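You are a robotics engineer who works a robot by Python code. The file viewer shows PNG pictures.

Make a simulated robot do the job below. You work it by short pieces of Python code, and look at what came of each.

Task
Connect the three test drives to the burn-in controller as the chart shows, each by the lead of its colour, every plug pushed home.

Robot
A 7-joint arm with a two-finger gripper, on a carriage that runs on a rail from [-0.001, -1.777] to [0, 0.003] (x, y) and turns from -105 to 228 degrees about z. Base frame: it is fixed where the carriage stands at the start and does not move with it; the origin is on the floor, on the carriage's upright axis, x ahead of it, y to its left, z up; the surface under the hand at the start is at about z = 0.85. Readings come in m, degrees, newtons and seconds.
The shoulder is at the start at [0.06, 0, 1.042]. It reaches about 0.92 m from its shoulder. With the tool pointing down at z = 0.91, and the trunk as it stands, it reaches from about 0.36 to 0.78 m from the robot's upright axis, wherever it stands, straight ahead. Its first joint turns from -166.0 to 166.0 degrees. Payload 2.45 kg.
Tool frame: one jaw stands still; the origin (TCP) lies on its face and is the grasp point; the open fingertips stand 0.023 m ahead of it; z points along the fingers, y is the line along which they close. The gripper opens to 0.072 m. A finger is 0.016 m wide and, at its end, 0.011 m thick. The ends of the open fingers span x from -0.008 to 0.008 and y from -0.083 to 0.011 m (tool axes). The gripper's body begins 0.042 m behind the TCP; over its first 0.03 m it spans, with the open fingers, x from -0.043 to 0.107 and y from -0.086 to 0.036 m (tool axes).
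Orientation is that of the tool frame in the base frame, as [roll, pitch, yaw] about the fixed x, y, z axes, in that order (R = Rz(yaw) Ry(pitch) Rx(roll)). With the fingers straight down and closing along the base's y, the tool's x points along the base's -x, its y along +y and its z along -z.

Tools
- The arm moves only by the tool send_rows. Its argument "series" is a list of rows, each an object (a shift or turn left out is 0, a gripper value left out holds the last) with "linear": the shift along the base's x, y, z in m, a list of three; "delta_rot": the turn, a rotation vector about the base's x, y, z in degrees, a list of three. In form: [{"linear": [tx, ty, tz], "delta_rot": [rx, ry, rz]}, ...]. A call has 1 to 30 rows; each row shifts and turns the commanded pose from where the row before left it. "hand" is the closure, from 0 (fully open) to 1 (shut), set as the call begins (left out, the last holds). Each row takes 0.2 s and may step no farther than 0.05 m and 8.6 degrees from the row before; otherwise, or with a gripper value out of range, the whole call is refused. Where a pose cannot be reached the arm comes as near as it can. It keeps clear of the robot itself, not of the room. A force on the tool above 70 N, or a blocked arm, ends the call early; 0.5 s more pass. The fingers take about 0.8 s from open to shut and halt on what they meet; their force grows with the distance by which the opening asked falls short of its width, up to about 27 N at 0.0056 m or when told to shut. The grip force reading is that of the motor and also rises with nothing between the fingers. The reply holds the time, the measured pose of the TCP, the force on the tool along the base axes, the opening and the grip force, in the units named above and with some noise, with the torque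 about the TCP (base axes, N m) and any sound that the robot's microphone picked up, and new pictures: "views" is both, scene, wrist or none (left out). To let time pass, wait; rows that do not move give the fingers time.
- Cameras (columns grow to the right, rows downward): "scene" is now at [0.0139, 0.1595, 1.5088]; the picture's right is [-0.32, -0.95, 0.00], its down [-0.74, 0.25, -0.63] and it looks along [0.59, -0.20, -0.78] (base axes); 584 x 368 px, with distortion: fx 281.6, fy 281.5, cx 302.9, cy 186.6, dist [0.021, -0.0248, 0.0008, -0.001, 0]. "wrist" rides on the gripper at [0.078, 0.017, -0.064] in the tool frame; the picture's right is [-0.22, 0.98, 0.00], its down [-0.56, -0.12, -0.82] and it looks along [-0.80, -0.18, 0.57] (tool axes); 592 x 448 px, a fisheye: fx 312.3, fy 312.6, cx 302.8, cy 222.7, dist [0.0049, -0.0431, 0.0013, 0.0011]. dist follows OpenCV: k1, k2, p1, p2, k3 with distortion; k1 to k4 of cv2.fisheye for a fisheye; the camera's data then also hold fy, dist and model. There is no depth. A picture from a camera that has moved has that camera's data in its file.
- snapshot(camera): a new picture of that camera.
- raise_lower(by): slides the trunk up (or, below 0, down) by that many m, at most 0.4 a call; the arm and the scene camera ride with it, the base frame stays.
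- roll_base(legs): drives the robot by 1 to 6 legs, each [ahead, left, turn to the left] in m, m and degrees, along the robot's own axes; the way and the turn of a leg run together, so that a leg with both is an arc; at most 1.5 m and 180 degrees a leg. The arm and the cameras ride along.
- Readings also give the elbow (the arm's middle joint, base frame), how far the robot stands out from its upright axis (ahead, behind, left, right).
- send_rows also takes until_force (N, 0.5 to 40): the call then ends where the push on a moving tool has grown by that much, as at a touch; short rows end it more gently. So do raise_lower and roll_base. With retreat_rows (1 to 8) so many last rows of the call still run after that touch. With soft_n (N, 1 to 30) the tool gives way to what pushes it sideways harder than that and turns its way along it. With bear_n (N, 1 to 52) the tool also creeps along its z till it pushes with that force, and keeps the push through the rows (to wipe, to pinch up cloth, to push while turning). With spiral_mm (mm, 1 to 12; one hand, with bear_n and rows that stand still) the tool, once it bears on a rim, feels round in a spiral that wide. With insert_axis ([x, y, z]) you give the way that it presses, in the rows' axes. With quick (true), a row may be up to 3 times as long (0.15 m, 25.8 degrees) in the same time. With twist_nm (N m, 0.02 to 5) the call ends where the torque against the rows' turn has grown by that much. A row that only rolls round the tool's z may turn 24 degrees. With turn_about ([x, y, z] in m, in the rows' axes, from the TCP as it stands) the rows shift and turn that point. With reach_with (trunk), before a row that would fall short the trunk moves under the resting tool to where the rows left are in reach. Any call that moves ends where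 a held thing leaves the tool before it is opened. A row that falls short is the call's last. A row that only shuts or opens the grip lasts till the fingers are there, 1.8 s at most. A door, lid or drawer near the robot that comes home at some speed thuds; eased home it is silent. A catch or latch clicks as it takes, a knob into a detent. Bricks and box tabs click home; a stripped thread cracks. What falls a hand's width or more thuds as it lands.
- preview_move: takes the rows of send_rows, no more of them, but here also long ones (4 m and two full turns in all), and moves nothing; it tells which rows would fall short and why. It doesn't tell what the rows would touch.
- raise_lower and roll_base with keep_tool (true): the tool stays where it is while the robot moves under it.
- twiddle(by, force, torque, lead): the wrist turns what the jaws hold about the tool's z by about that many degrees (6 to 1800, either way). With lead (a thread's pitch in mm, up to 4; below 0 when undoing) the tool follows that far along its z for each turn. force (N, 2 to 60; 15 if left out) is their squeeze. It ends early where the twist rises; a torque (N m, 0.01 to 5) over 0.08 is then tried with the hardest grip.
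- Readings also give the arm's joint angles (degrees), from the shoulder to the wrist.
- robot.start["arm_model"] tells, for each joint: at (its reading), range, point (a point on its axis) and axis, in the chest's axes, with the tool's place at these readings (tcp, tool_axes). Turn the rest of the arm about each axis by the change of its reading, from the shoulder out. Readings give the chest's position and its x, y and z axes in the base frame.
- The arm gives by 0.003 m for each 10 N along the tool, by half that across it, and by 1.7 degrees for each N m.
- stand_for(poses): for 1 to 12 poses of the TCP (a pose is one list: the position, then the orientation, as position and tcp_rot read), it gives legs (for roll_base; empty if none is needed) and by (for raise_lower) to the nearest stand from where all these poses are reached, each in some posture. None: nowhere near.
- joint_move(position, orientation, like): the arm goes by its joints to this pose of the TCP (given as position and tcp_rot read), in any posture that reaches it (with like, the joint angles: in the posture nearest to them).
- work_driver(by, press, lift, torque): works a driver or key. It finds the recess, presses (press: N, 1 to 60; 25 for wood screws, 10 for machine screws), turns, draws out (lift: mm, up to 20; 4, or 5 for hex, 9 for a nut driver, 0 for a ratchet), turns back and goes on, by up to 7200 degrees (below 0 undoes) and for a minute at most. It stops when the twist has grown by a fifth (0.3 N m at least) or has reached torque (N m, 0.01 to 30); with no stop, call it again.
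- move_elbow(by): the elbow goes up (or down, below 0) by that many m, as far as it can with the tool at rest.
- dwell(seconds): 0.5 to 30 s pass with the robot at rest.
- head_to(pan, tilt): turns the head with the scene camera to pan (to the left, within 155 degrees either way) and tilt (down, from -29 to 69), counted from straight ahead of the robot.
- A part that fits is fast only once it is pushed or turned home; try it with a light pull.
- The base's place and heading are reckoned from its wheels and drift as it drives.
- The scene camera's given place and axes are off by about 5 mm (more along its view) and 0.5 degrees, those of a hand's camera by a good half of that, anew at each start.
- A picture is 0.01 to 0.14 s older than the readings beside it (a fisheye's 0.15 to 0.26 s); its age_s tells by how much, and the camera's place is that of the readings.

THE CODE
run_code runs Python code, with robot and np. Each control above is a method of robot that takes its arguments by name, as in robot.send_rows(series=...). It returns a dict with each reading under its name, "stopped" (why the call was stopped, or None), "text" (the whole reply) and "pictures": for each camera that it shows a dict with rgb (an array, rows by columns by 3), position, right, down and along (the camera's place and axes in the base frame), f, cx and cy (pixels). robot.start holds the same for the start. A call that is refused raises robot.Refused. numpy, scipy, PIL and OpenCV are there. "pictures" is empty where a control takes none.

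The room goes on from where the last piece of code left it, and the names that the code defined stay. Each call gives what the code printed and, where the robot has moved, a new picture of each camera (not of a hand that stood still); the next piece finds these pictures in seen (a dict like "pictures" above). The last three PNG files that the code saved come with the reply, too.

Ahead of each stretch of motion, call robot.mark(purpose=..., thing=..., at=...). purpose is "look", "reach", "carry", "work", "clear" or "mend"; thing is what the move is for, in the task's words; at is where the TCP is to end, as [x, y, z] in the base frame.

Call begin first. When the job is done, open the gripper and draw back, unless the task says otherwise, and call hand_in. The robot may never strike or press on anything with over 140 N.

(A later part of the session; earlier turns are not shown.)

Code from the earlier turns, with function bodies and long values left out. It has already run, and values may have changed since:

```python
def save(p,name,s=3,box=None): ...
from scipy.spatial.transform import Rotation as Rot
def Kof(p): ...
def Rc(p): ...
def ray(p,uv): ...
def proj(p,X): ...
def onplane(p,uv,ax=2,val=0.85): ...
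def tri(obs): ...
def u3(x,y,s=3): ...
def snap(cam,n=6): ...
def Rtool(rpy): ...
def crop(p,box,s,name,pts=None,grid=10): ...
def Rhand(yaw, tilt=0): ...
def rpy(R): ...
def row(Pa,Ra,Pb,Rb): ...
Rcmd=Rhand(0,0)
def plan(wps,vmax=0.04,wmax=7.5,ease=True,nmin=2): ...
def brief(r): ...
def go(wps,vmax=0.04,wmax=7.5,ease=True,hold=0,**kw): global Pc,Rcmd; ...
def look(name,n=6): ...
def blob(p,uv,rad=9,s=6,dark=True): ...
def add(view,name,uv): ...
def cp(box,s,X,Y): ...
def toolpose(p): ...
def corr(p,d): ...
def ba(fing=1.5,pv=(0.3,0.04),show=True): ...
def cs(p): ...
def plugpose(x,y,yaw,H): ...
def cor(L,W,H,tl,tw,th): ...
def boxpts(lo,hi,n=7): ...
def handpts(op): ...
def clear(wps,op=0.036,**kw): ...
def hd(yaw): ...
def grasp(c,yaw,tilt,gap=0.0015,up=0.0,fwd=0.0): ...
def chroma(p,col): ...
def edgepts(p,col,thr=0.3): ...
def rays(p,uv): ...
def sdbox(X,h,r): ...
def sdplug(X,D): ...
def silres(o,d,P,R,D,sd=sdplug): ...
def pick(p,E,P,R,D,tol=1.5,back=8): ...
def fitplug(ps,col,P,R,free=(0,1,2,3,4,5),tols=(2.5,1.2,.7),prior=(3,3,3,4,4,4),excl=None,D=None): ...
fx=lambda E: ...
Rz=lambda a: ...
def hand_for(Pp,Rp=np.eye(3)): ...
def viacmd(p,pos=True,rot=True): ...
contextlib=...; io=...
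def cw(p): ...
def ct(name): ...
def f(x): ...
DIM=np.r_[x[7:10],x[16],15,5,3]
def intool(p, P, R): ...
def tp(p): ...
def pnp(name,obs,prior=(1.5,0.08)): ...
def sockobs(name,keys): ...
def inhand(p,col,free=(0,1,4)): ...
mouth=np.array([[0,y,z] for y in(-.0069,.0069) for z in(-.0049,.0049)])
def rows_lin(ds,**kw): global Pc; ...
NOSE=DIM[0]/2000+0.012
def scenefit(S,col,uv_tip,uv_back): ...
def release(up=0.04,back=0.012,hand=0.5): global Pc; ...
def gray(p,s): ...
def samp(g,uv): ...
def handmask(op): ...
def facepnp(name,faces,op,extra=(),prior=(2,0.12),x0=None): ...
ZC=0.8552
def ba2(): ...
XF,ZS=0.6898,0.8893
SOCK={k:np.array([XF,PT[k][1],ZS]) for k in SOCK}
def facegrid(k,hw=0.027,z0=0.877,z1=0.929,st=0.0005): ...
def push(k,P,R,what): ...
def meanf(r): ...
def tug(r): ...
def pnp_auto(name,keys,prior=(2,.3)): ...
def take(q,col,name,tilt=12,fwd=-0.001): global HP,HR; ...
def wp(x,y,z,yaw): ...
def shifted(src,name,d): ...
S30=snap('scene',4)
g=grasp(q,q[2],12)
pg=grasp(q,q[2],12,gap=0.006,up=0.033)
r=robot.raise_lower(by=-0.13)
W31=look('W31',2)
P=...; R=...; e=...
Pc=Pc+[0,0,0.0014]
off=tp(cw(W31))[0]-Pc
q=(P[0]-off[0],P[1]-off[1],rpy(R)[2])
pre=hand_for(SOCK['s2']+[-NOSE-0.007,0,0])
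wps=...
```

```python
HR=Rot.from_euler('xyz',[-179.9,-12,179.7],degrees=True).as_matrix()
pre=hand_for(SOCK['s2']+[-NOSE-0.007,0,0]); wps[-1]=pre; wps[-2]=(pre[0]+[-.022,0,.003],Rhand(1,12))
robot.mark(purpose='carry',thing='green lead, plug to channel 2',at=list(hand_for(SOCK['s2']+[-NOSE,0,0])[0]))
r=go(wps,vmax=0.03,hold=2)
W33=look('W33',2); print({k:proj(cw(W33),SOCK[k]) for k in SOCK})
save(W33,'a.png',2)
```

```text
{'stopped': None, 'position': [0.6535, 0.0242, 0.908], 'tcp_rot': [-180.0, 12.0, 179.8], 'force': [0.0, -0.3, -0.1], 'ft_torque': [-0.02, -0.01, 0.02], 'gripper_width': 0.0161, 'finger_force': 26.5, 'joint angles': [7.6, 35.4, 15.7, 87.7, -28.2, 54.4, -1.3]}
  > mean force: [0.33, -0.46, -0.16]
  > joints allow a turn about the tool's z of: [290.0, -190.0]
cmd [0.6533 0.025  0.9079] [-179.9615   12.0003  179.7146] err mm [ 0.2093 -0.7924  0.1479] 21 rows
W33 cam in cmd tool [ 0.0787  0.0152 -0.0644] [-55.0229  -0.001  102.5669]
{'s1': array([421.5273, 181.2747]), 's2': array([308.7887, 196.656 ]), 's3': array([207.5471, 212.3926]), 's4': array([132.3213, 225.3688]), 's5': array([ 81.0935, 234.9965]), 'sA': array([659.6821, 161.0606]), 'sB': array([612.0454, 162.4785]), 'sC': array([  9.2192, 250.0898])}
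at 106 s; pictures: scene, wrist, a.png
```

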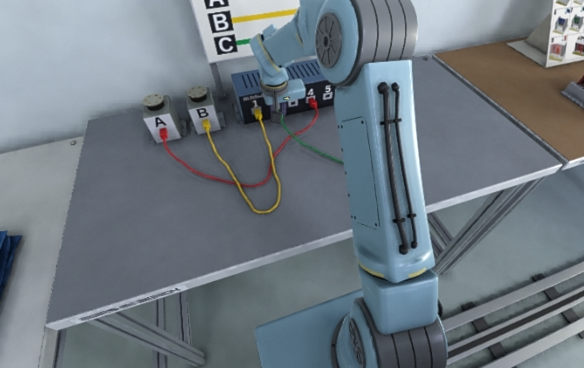

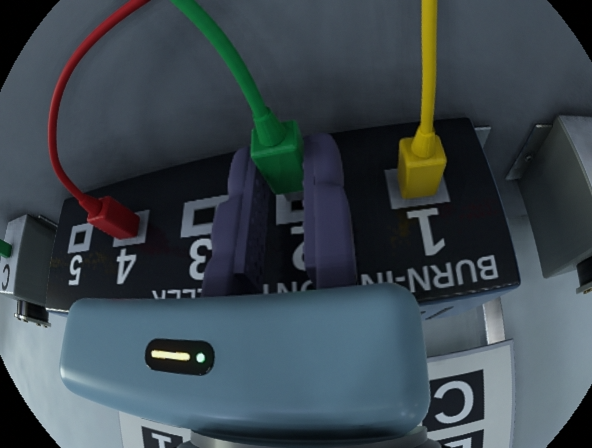

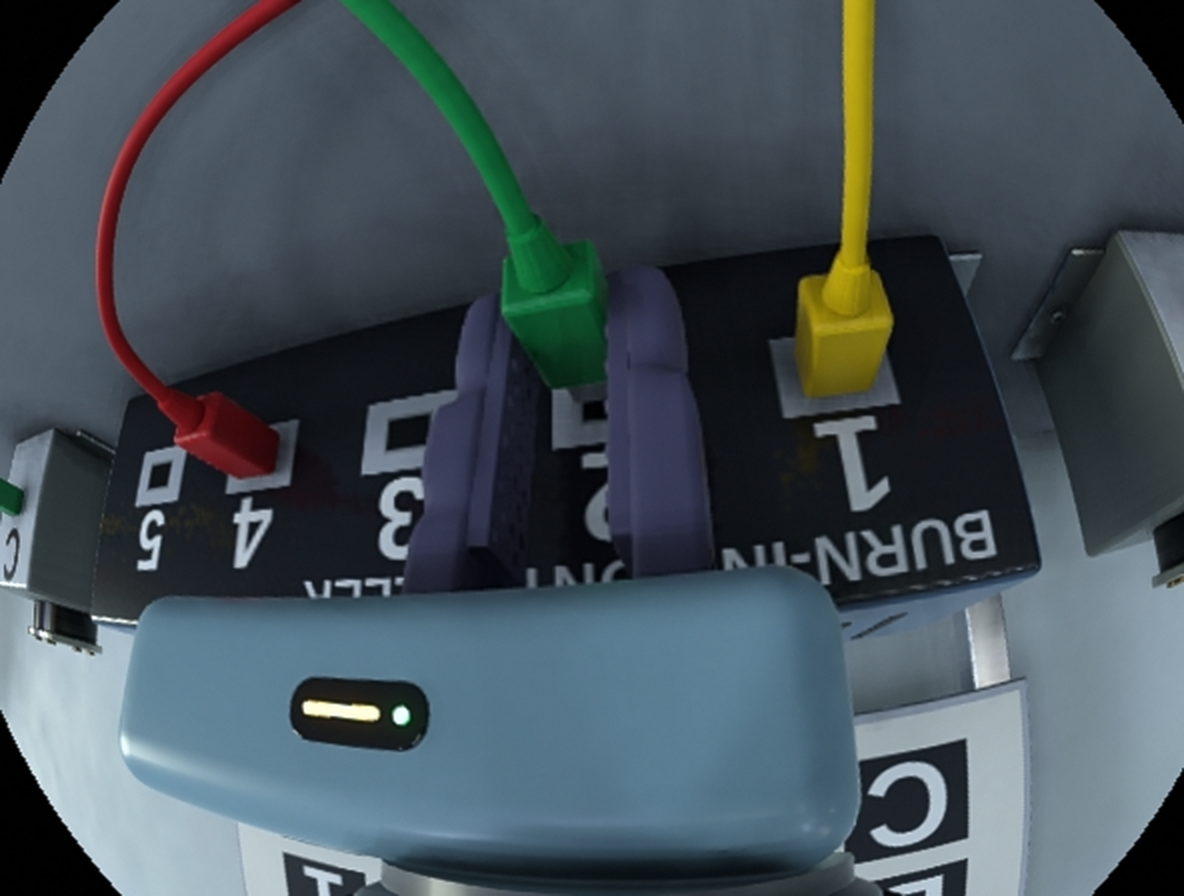

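```python
def grid(y0,y1,z0,z1,st=0.0006):
    y,z=np.meshgrid(np.arange(y0,y1,st),np.arange(z0,z1,st)); return np.c_[np.full(y.size,XF),y.ravel(),z.ravel()]
FC=[(grid(0.045,0.095,0.9005,0.936),'W6',.017),(grid(-0.06,0.035,0.876,0.925),'W10',.017)]
ex=[(SOCK['s5'],blob(W33,(79.5,237),8))]; print(ex)
p=facepnp('W33',FC,.017,extra=ex,prior=(1.5,.12))
P,R=inhand(p,'g'); print('socket',SOCK['s2'],'true-cmd',(tp(p)[0]-Pc)*1000)
P3,R3=inhand(p,'g',free=(0,1,2,4,5))
crop(W33,(170,110,330,250),8,'a.png',np.r_[proj(p,SOCK['s2']+mouth),proj(p,SOCK['s3']+mouth)])
```

```text
[(array([ 0.6898, -0.1462,  0.8893]), array([ 79.471 , 237.2772]))]
facepnp [ 1.99 -1.58 -0.97  0.02  0.12  0.  ] sd [0.13 0.16 0.04 0.06 0.04 0.02] cost 124.0 [4787, 4172]
fit d [ 0.06 -0.01  0.07] sd [0.08 0.04 0.29] rms 0.071 129
plug [0.6546 0.0163 0.889 ] [-0.0427 -0.0055  0.0379] tip [0.6818 0.0163 0.889 ]
socket [0.6898 0.0164 0.8893] true-cmd [-1.076  -0.1379 -0.3207]
fit d [ 0.33 -0.14 -0.22 -0.15 -0.15] sd [0.38 0.15 0.29 0.5  0.27] rms 0.066 131
plug [0.6549 0.0161 0.8888] [-0.0423 -0.2327 -0.1133] tip [0.6821 0.0161 0.8889]
at 106 s; pictures: a.png
```

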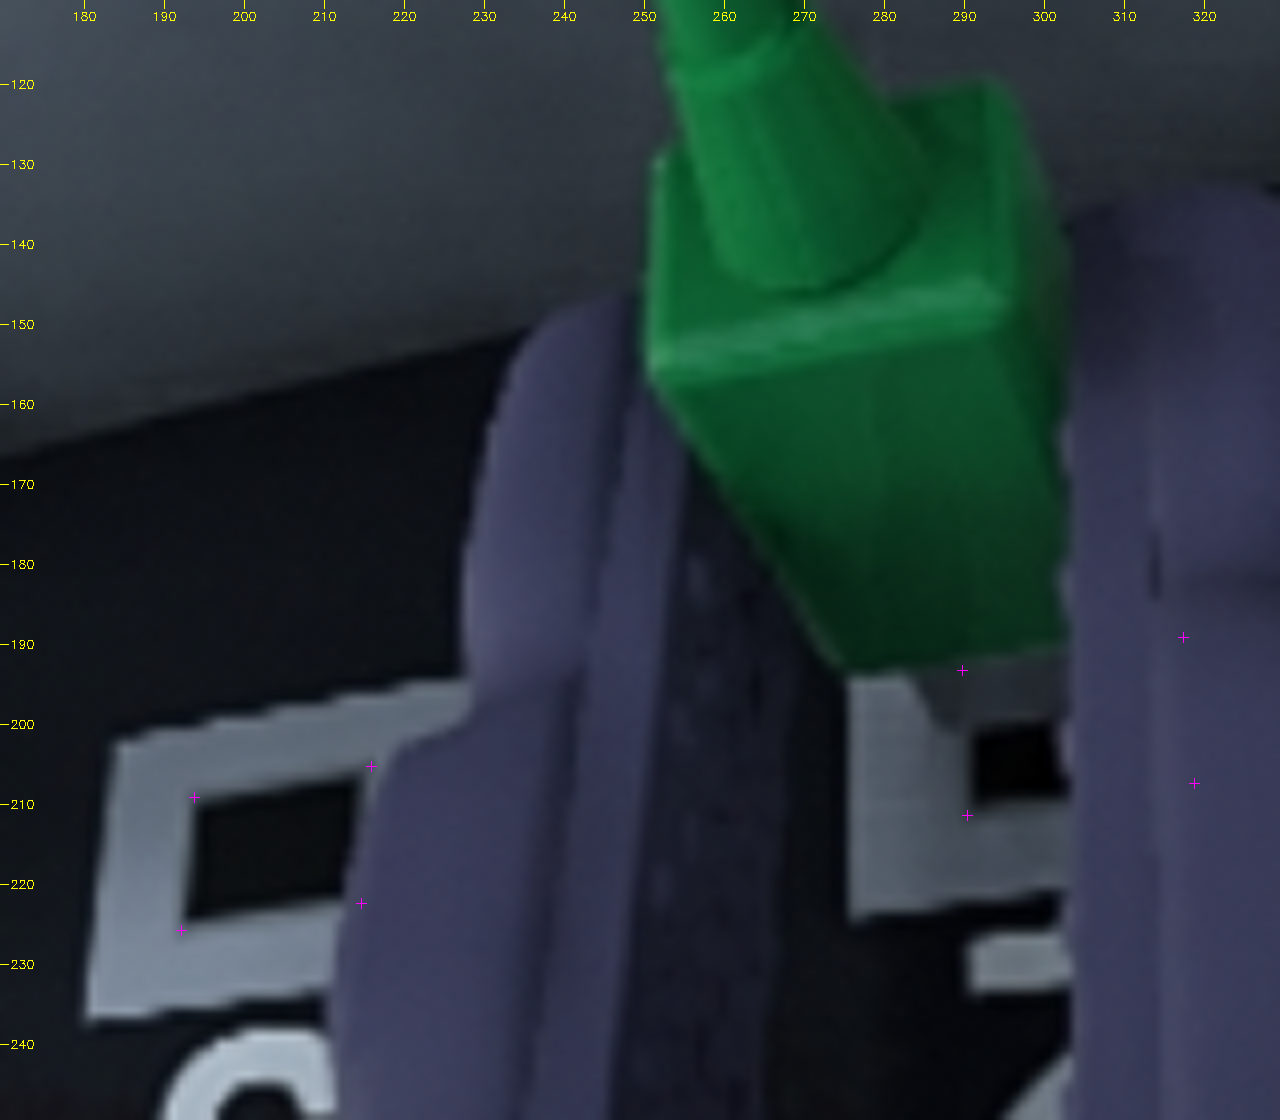

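```python
r=push('s2',(P+P3)/2,Rot.from_matrix([R,R3]).mean().as_matrix(),'green lead, plug into channel 2')
if 'snap' in r['text'] and not r['stopped']: r=tug(r)
W34=look('W34',2)
p=facepnp('W34',FC,.017,prior=(1.5,.12))
P,R=inhand(p,'g'); print('plug - socket',(P-SOCK['s2'])*1000)
for k,c in (('s1','y'),('s4','r')):
    P2,R2,e=fitplug(p,c,SOCK[k]-[.0152,0,0],np.eye(3),free=(0,1,2),prior=(3,.5,.5,1,1,1)); print(k,(P2-SOCK[k])*1000)
```

```text
{'stopped': None, 'position': [0.6748, 0.0238, 0.9074], 'tcp_rot': [-180.0, 11.3, 179.5], 'force': [-17.3, -1.9, 0.2], 'ft_torque': [-0.07, 0.25, -0.14], 'gripper_width': 0.0161, 'finger_force': 26.8, 'joint angles': [6.6, 38.6, 15.1, 81.6, -29.3, 58.8, -3.1]}
  > joints allow a turn about the tool's z of: [280.0, -190.0]
  > heard: snap
cmd [0.6784 0.0252 0.9084] err mm [-3.607  -1.4387 -1.0182]
{'stopped': None, 'position': [0.6745, 0.0236, 0.9071], 'tcp_rot': [-180.0, 12.1, 179.8], 'force': [5.1, -2.1, -1.9], 'ft_torque': [-0.02, 0.0, 0.03], 'gripper_width': 0.0161, 'finger_force': 26.9, 'joint angles': [6.8, 37.9, 15.2, 82.8, -29.0, 57.0, -2.7]}
  > mean force: [5.54, -1.9, -2.29]
  > joints allow a turn about the tool's z of: [280.0, -190.0]
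cmd [0.6709 0.0252 0.9084] err mm [ 3.5839 -1.6387 -1.3182]
W34 cam in cmd tool [ 0.0766  0.0158 -0.0626] [-55.1482  -0.0273 102.43  ]
facepnp [ 1.54 -0.87 -0.97  0.06  0.08 -0.02] sd [0.11 0.12 0.03 0.06 0.04 0.02] cost 232.3 [5011, 5642]
fit d [-0.21 -0.   -0.34] sd [0.08 0.04 0.3 ] rms 0.091 128
plug [0.6748 0.0166 0.889 ] [-0.1471 -0.4844  0.1369] tip [0.7019 0.0166 0.8892]
plug - socket [-15.0287   0.1565  -0.3294]
fit d [-0.21 -0.33  0.23] sd [0.2  0.06 0.13] rms 0.143 204
s1 [-15.4054  -0.33     0.2282]
fit d [-0.09 -0.39  0.07] sd [0.22 0.28 0.15] rms 0.131 145
s4 [-15.2888  -0.3874   0.0697]
at 110 s; pictures: scene, wrist
```

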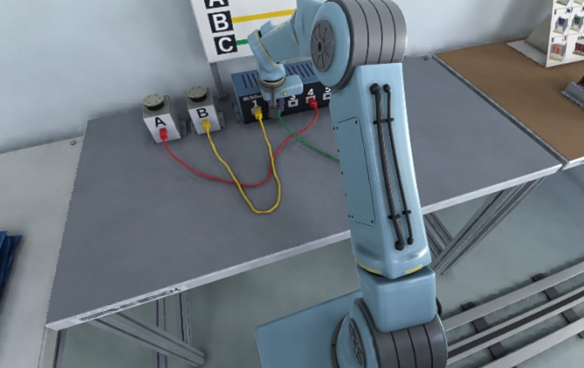

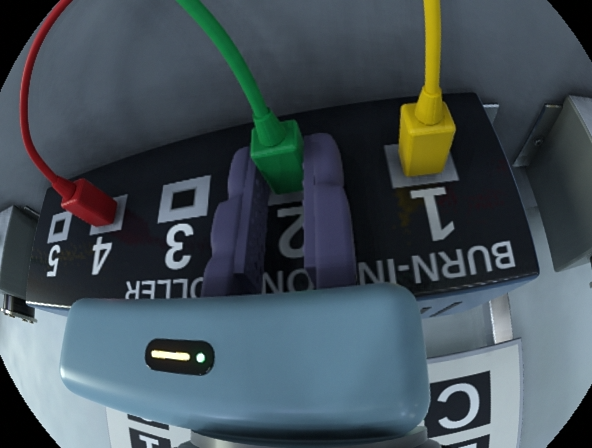

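```python
robot.mark(purpose='clear',thing='green lead, plug in channel 2',at=[0.52,0.025,1.03])
r=release()
r=go([([0.60,0.028,0.995],Rhand(3,10)),([0.52,0.025,1.03],Rhand(10,6))],hand=0.0,hold=2)
W35=look('W35',3); S35=snap('scene',3)
save(W35,'a.png',3); crop(S35,(120,0,440,240),5,'b.png',grid=0)
p=pnp('W35',[(SOCK[k],blob(W35,proj(cw(W35),SOCK[k]),9)) for k in ('s3','s5') if handmask(.072)[tuple(int(v) for v in proj(cw(W35),SOCK[k])[::-1])]==0])
for k,c in (('s1','y'),('s4','r'),('sA','r'),('sB','y'),('sC','g')):
    try:
        P2,R2,e=fitplug(p,c,SOCK[k]-[.0152,0,0],np.eye(3),free=(0,1,2),prior=(3,.7,.5,1,1,1),tols=(3,2,1.2)); print(k,(P2-SOCK[k])*1000)
    except Exception as ex_: print(k,ex_)
```

```text
{'stopped': None, 'position': [0.6592, 0.0277, 0.9484], 'tcp_rot': [-180.0, 12.0, 179.7], 'force': [0.0, 0.2, 0.3], 'ft_torque': [0.02, 0.01, 0.0], 'gripper_width': 0.0358, 'finger_force': 0.1, 'joint angles': [6.8, 33.8, 15.5, 82.9, -29.0, 61.8, -4.7]}
  > joints allow a turn about the tool's z of: [280.0, -180.0]
cmd [0.6589 0.0287 0.9484] err mm [ 0.2839 -1.0387 -0.0182]
{'stopped': None, 'position': [0.521, 0.025, 1.0294], 'tcp_rot': [-180.0, 6.1, -169.8], 'force': [0.1, 1.0, 0.2], 'ft_torque': [-0.04, -0.03, -0.01], 'gripper_width': 0.0722, 'finger_force': 0.0, 'joint angles': [13.3, 13.7, 19.8, 99.9, -24.7, 72.0, -22.3]}
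  > mean force: [-0.57, 0.04, -0.16]
  > joints allow a turn about the tool's z of: [200.0, -180.0]
cmd [0.52  0.025 1.03 ] [-180.    6. -170.] err mm [ 1.   0.  -0.6] 8 rows
W35 cam in cmd tool [ 0.0794  0.0174 -0.0632] [-55.145   -0.0812 102.3996]
pnp [ 0.59  0.16  0.13 -0.    0.01  0.  ] res px [0.01 0.  ]
fit d [-3.61 -1.27  2.5 ] sd [1.03 0.19 0.8 ] rms 0.362 80
s1 [-18.8115  -1.2693   2.5042]
fit d [-1.59  0.42  1.2 ] sd [0.78 0.38 0.63] rms 0.293 75
s4 [-16.7882   0.4166   1.196 ]
fit d [ 1.53  1.26 -1.82] sd [0.94 1.09 0.74] rms 0.235 57
sA [-13.6718   1.2643  -1.8196]
fit d [ 2.    1.14 -2.12] sd [0.86 0.64 0.68] rms 0.236 68
sB [-13.2014   1.1412  -2.1155]
fit d [ 4.38 -5.36 -3.03] sd [1.31 1.67 1.03] rms 0.429 53
sC [-10.8196  -5.355   -3.0344]
at 114 s; pictures: scene, wrist, a.png, b.png
```

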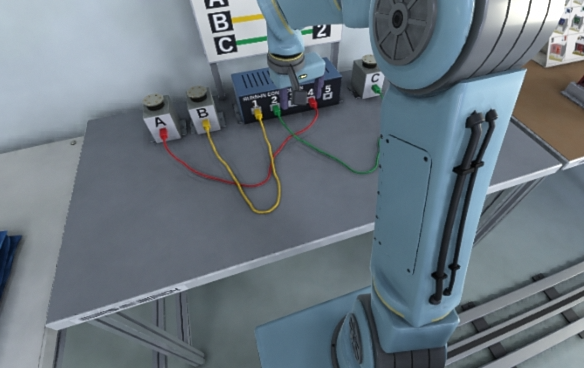

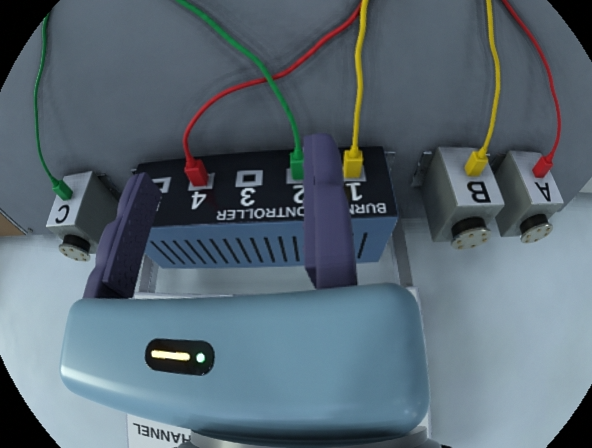

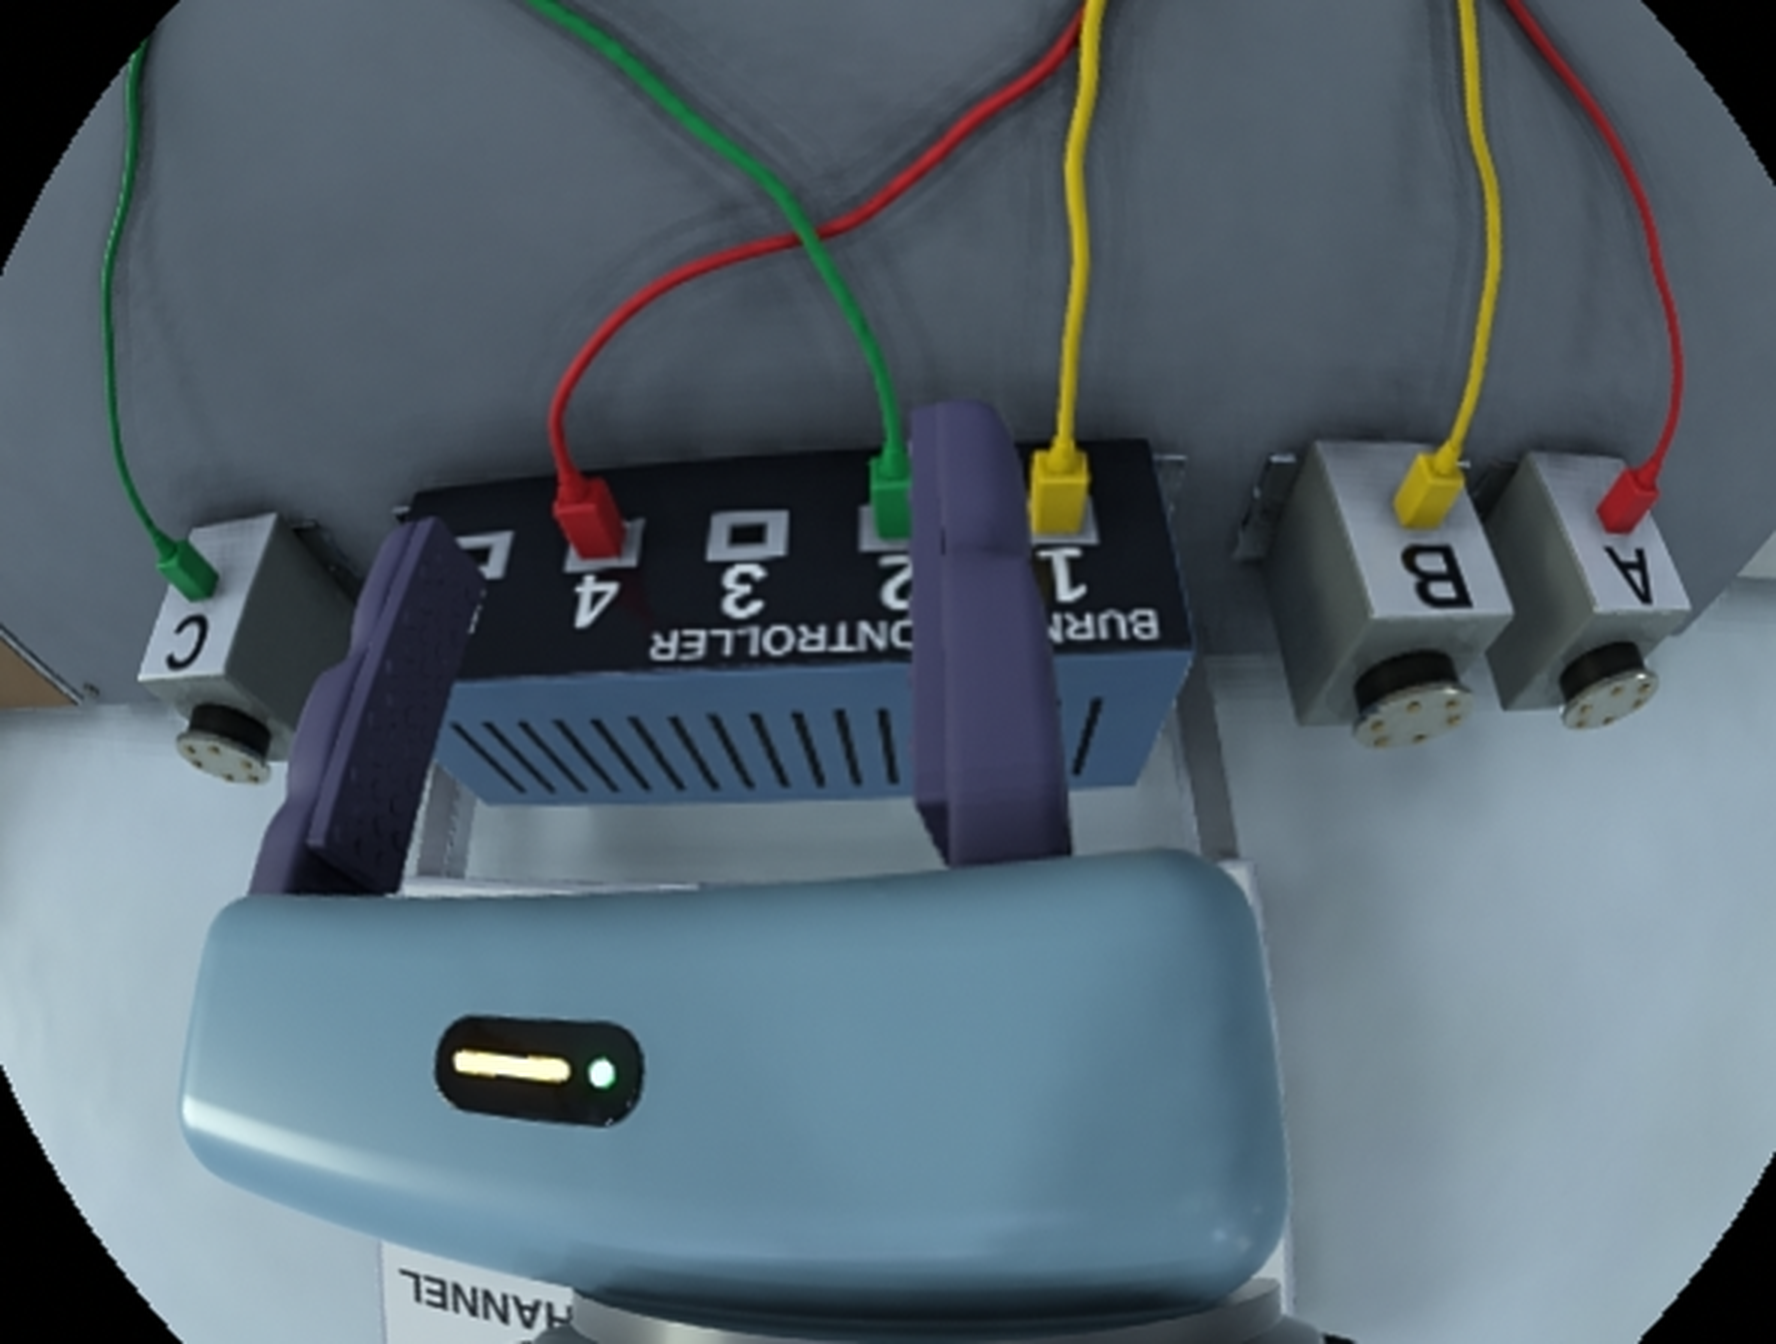

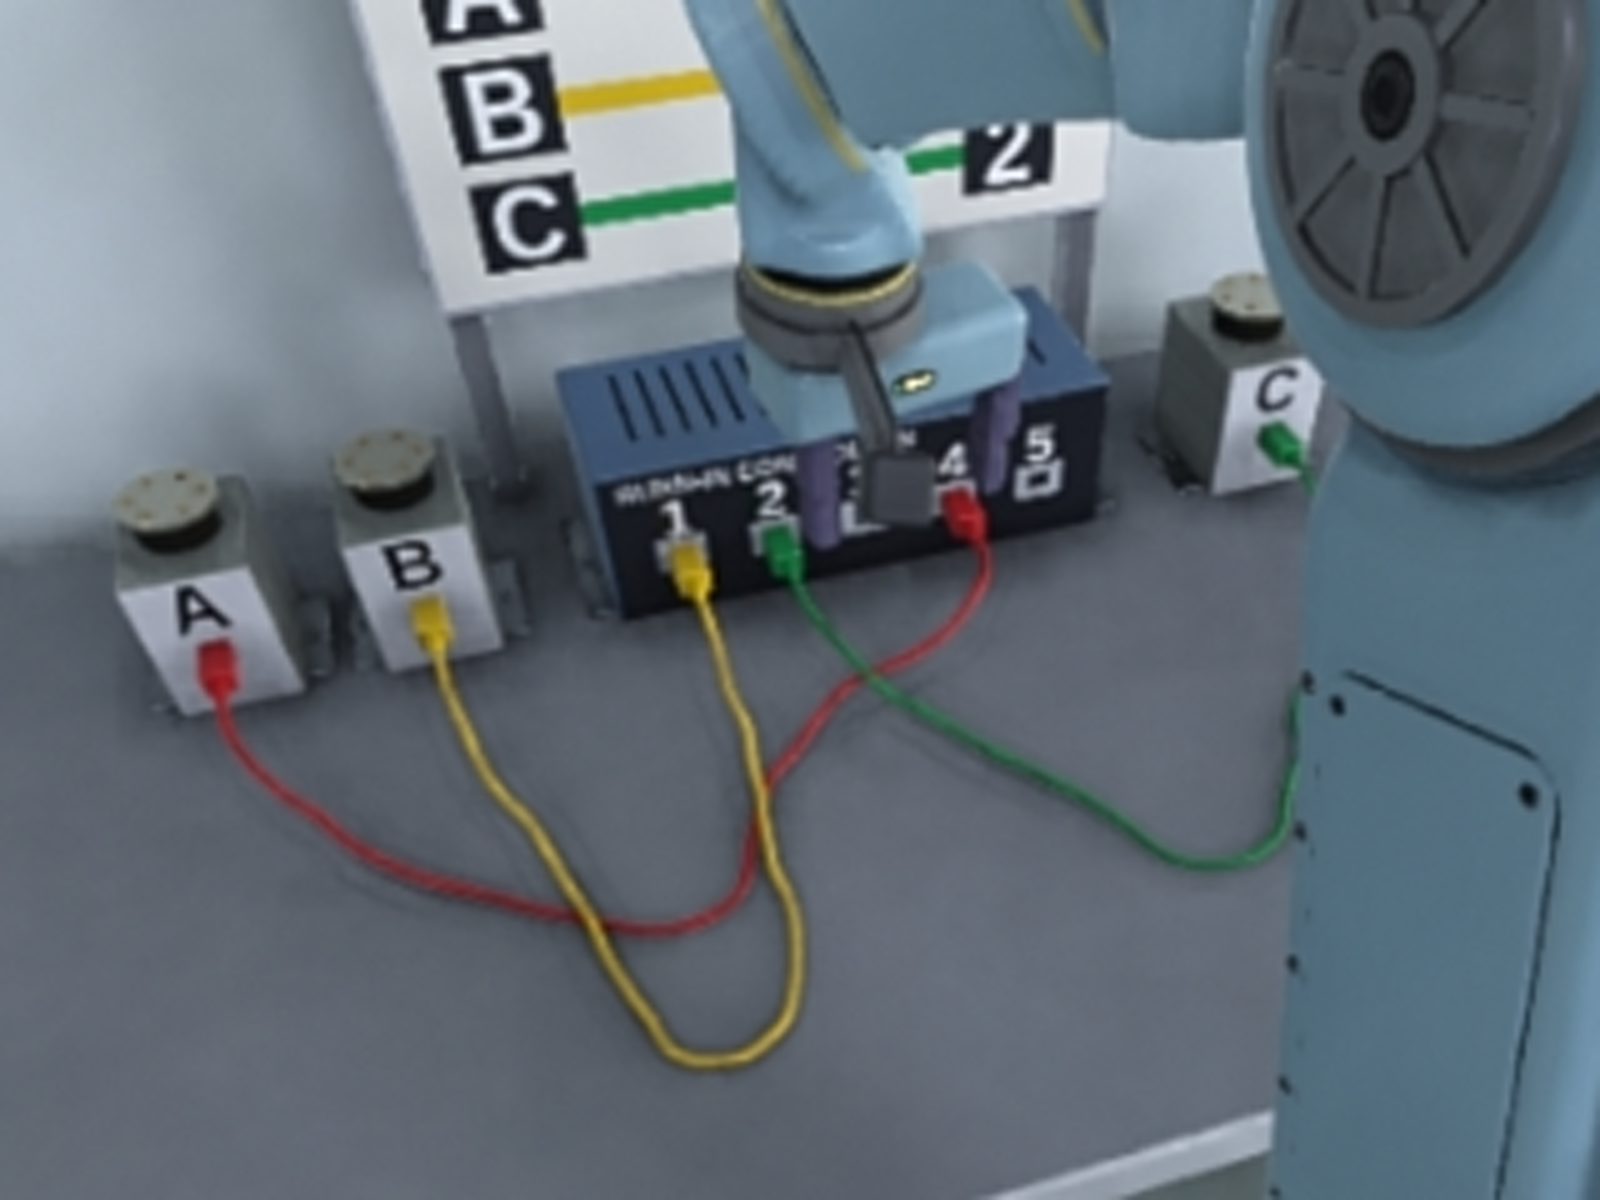

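```python
for k,c in (('s1','y'),('s2','g'),('s4','r'),('sA','r'),('sB','y'),('sC','g')):
    with contextlib.redirect_stdout(io.StringIO()):
        P2,R2,e=fitplug(p,c,SOCK[k]-[.0152,0,0],np.eye(3),free=(0,1),prior=(4,2,.5,1,1,1),tols=(3,2,1.2),excl=lambda E:(E[:,0]>300)&(E[:,0]<342))
    print(k,'gap to face mm',round((SOCK[k][0]-P2[0])*1000-DIM[0]/2,1),'side',round((P2-SOCK[k])[1]*1000,1))
```

```text
s1 gap to face mm 0.5 side -0.7
s2 gap to face mm 0.5 side -0.2
s4 gap to face mm 0.2 side -0.3
sA gap to face mm 0.8 side -1.4
sB gap to face mm 0.7 side -0.8
sC gap to face mm -0.5 side -0.6
at 114 s; pictures: none, as the robot has not moved
```

Request:
hand_in()

```text
Handed in.
```

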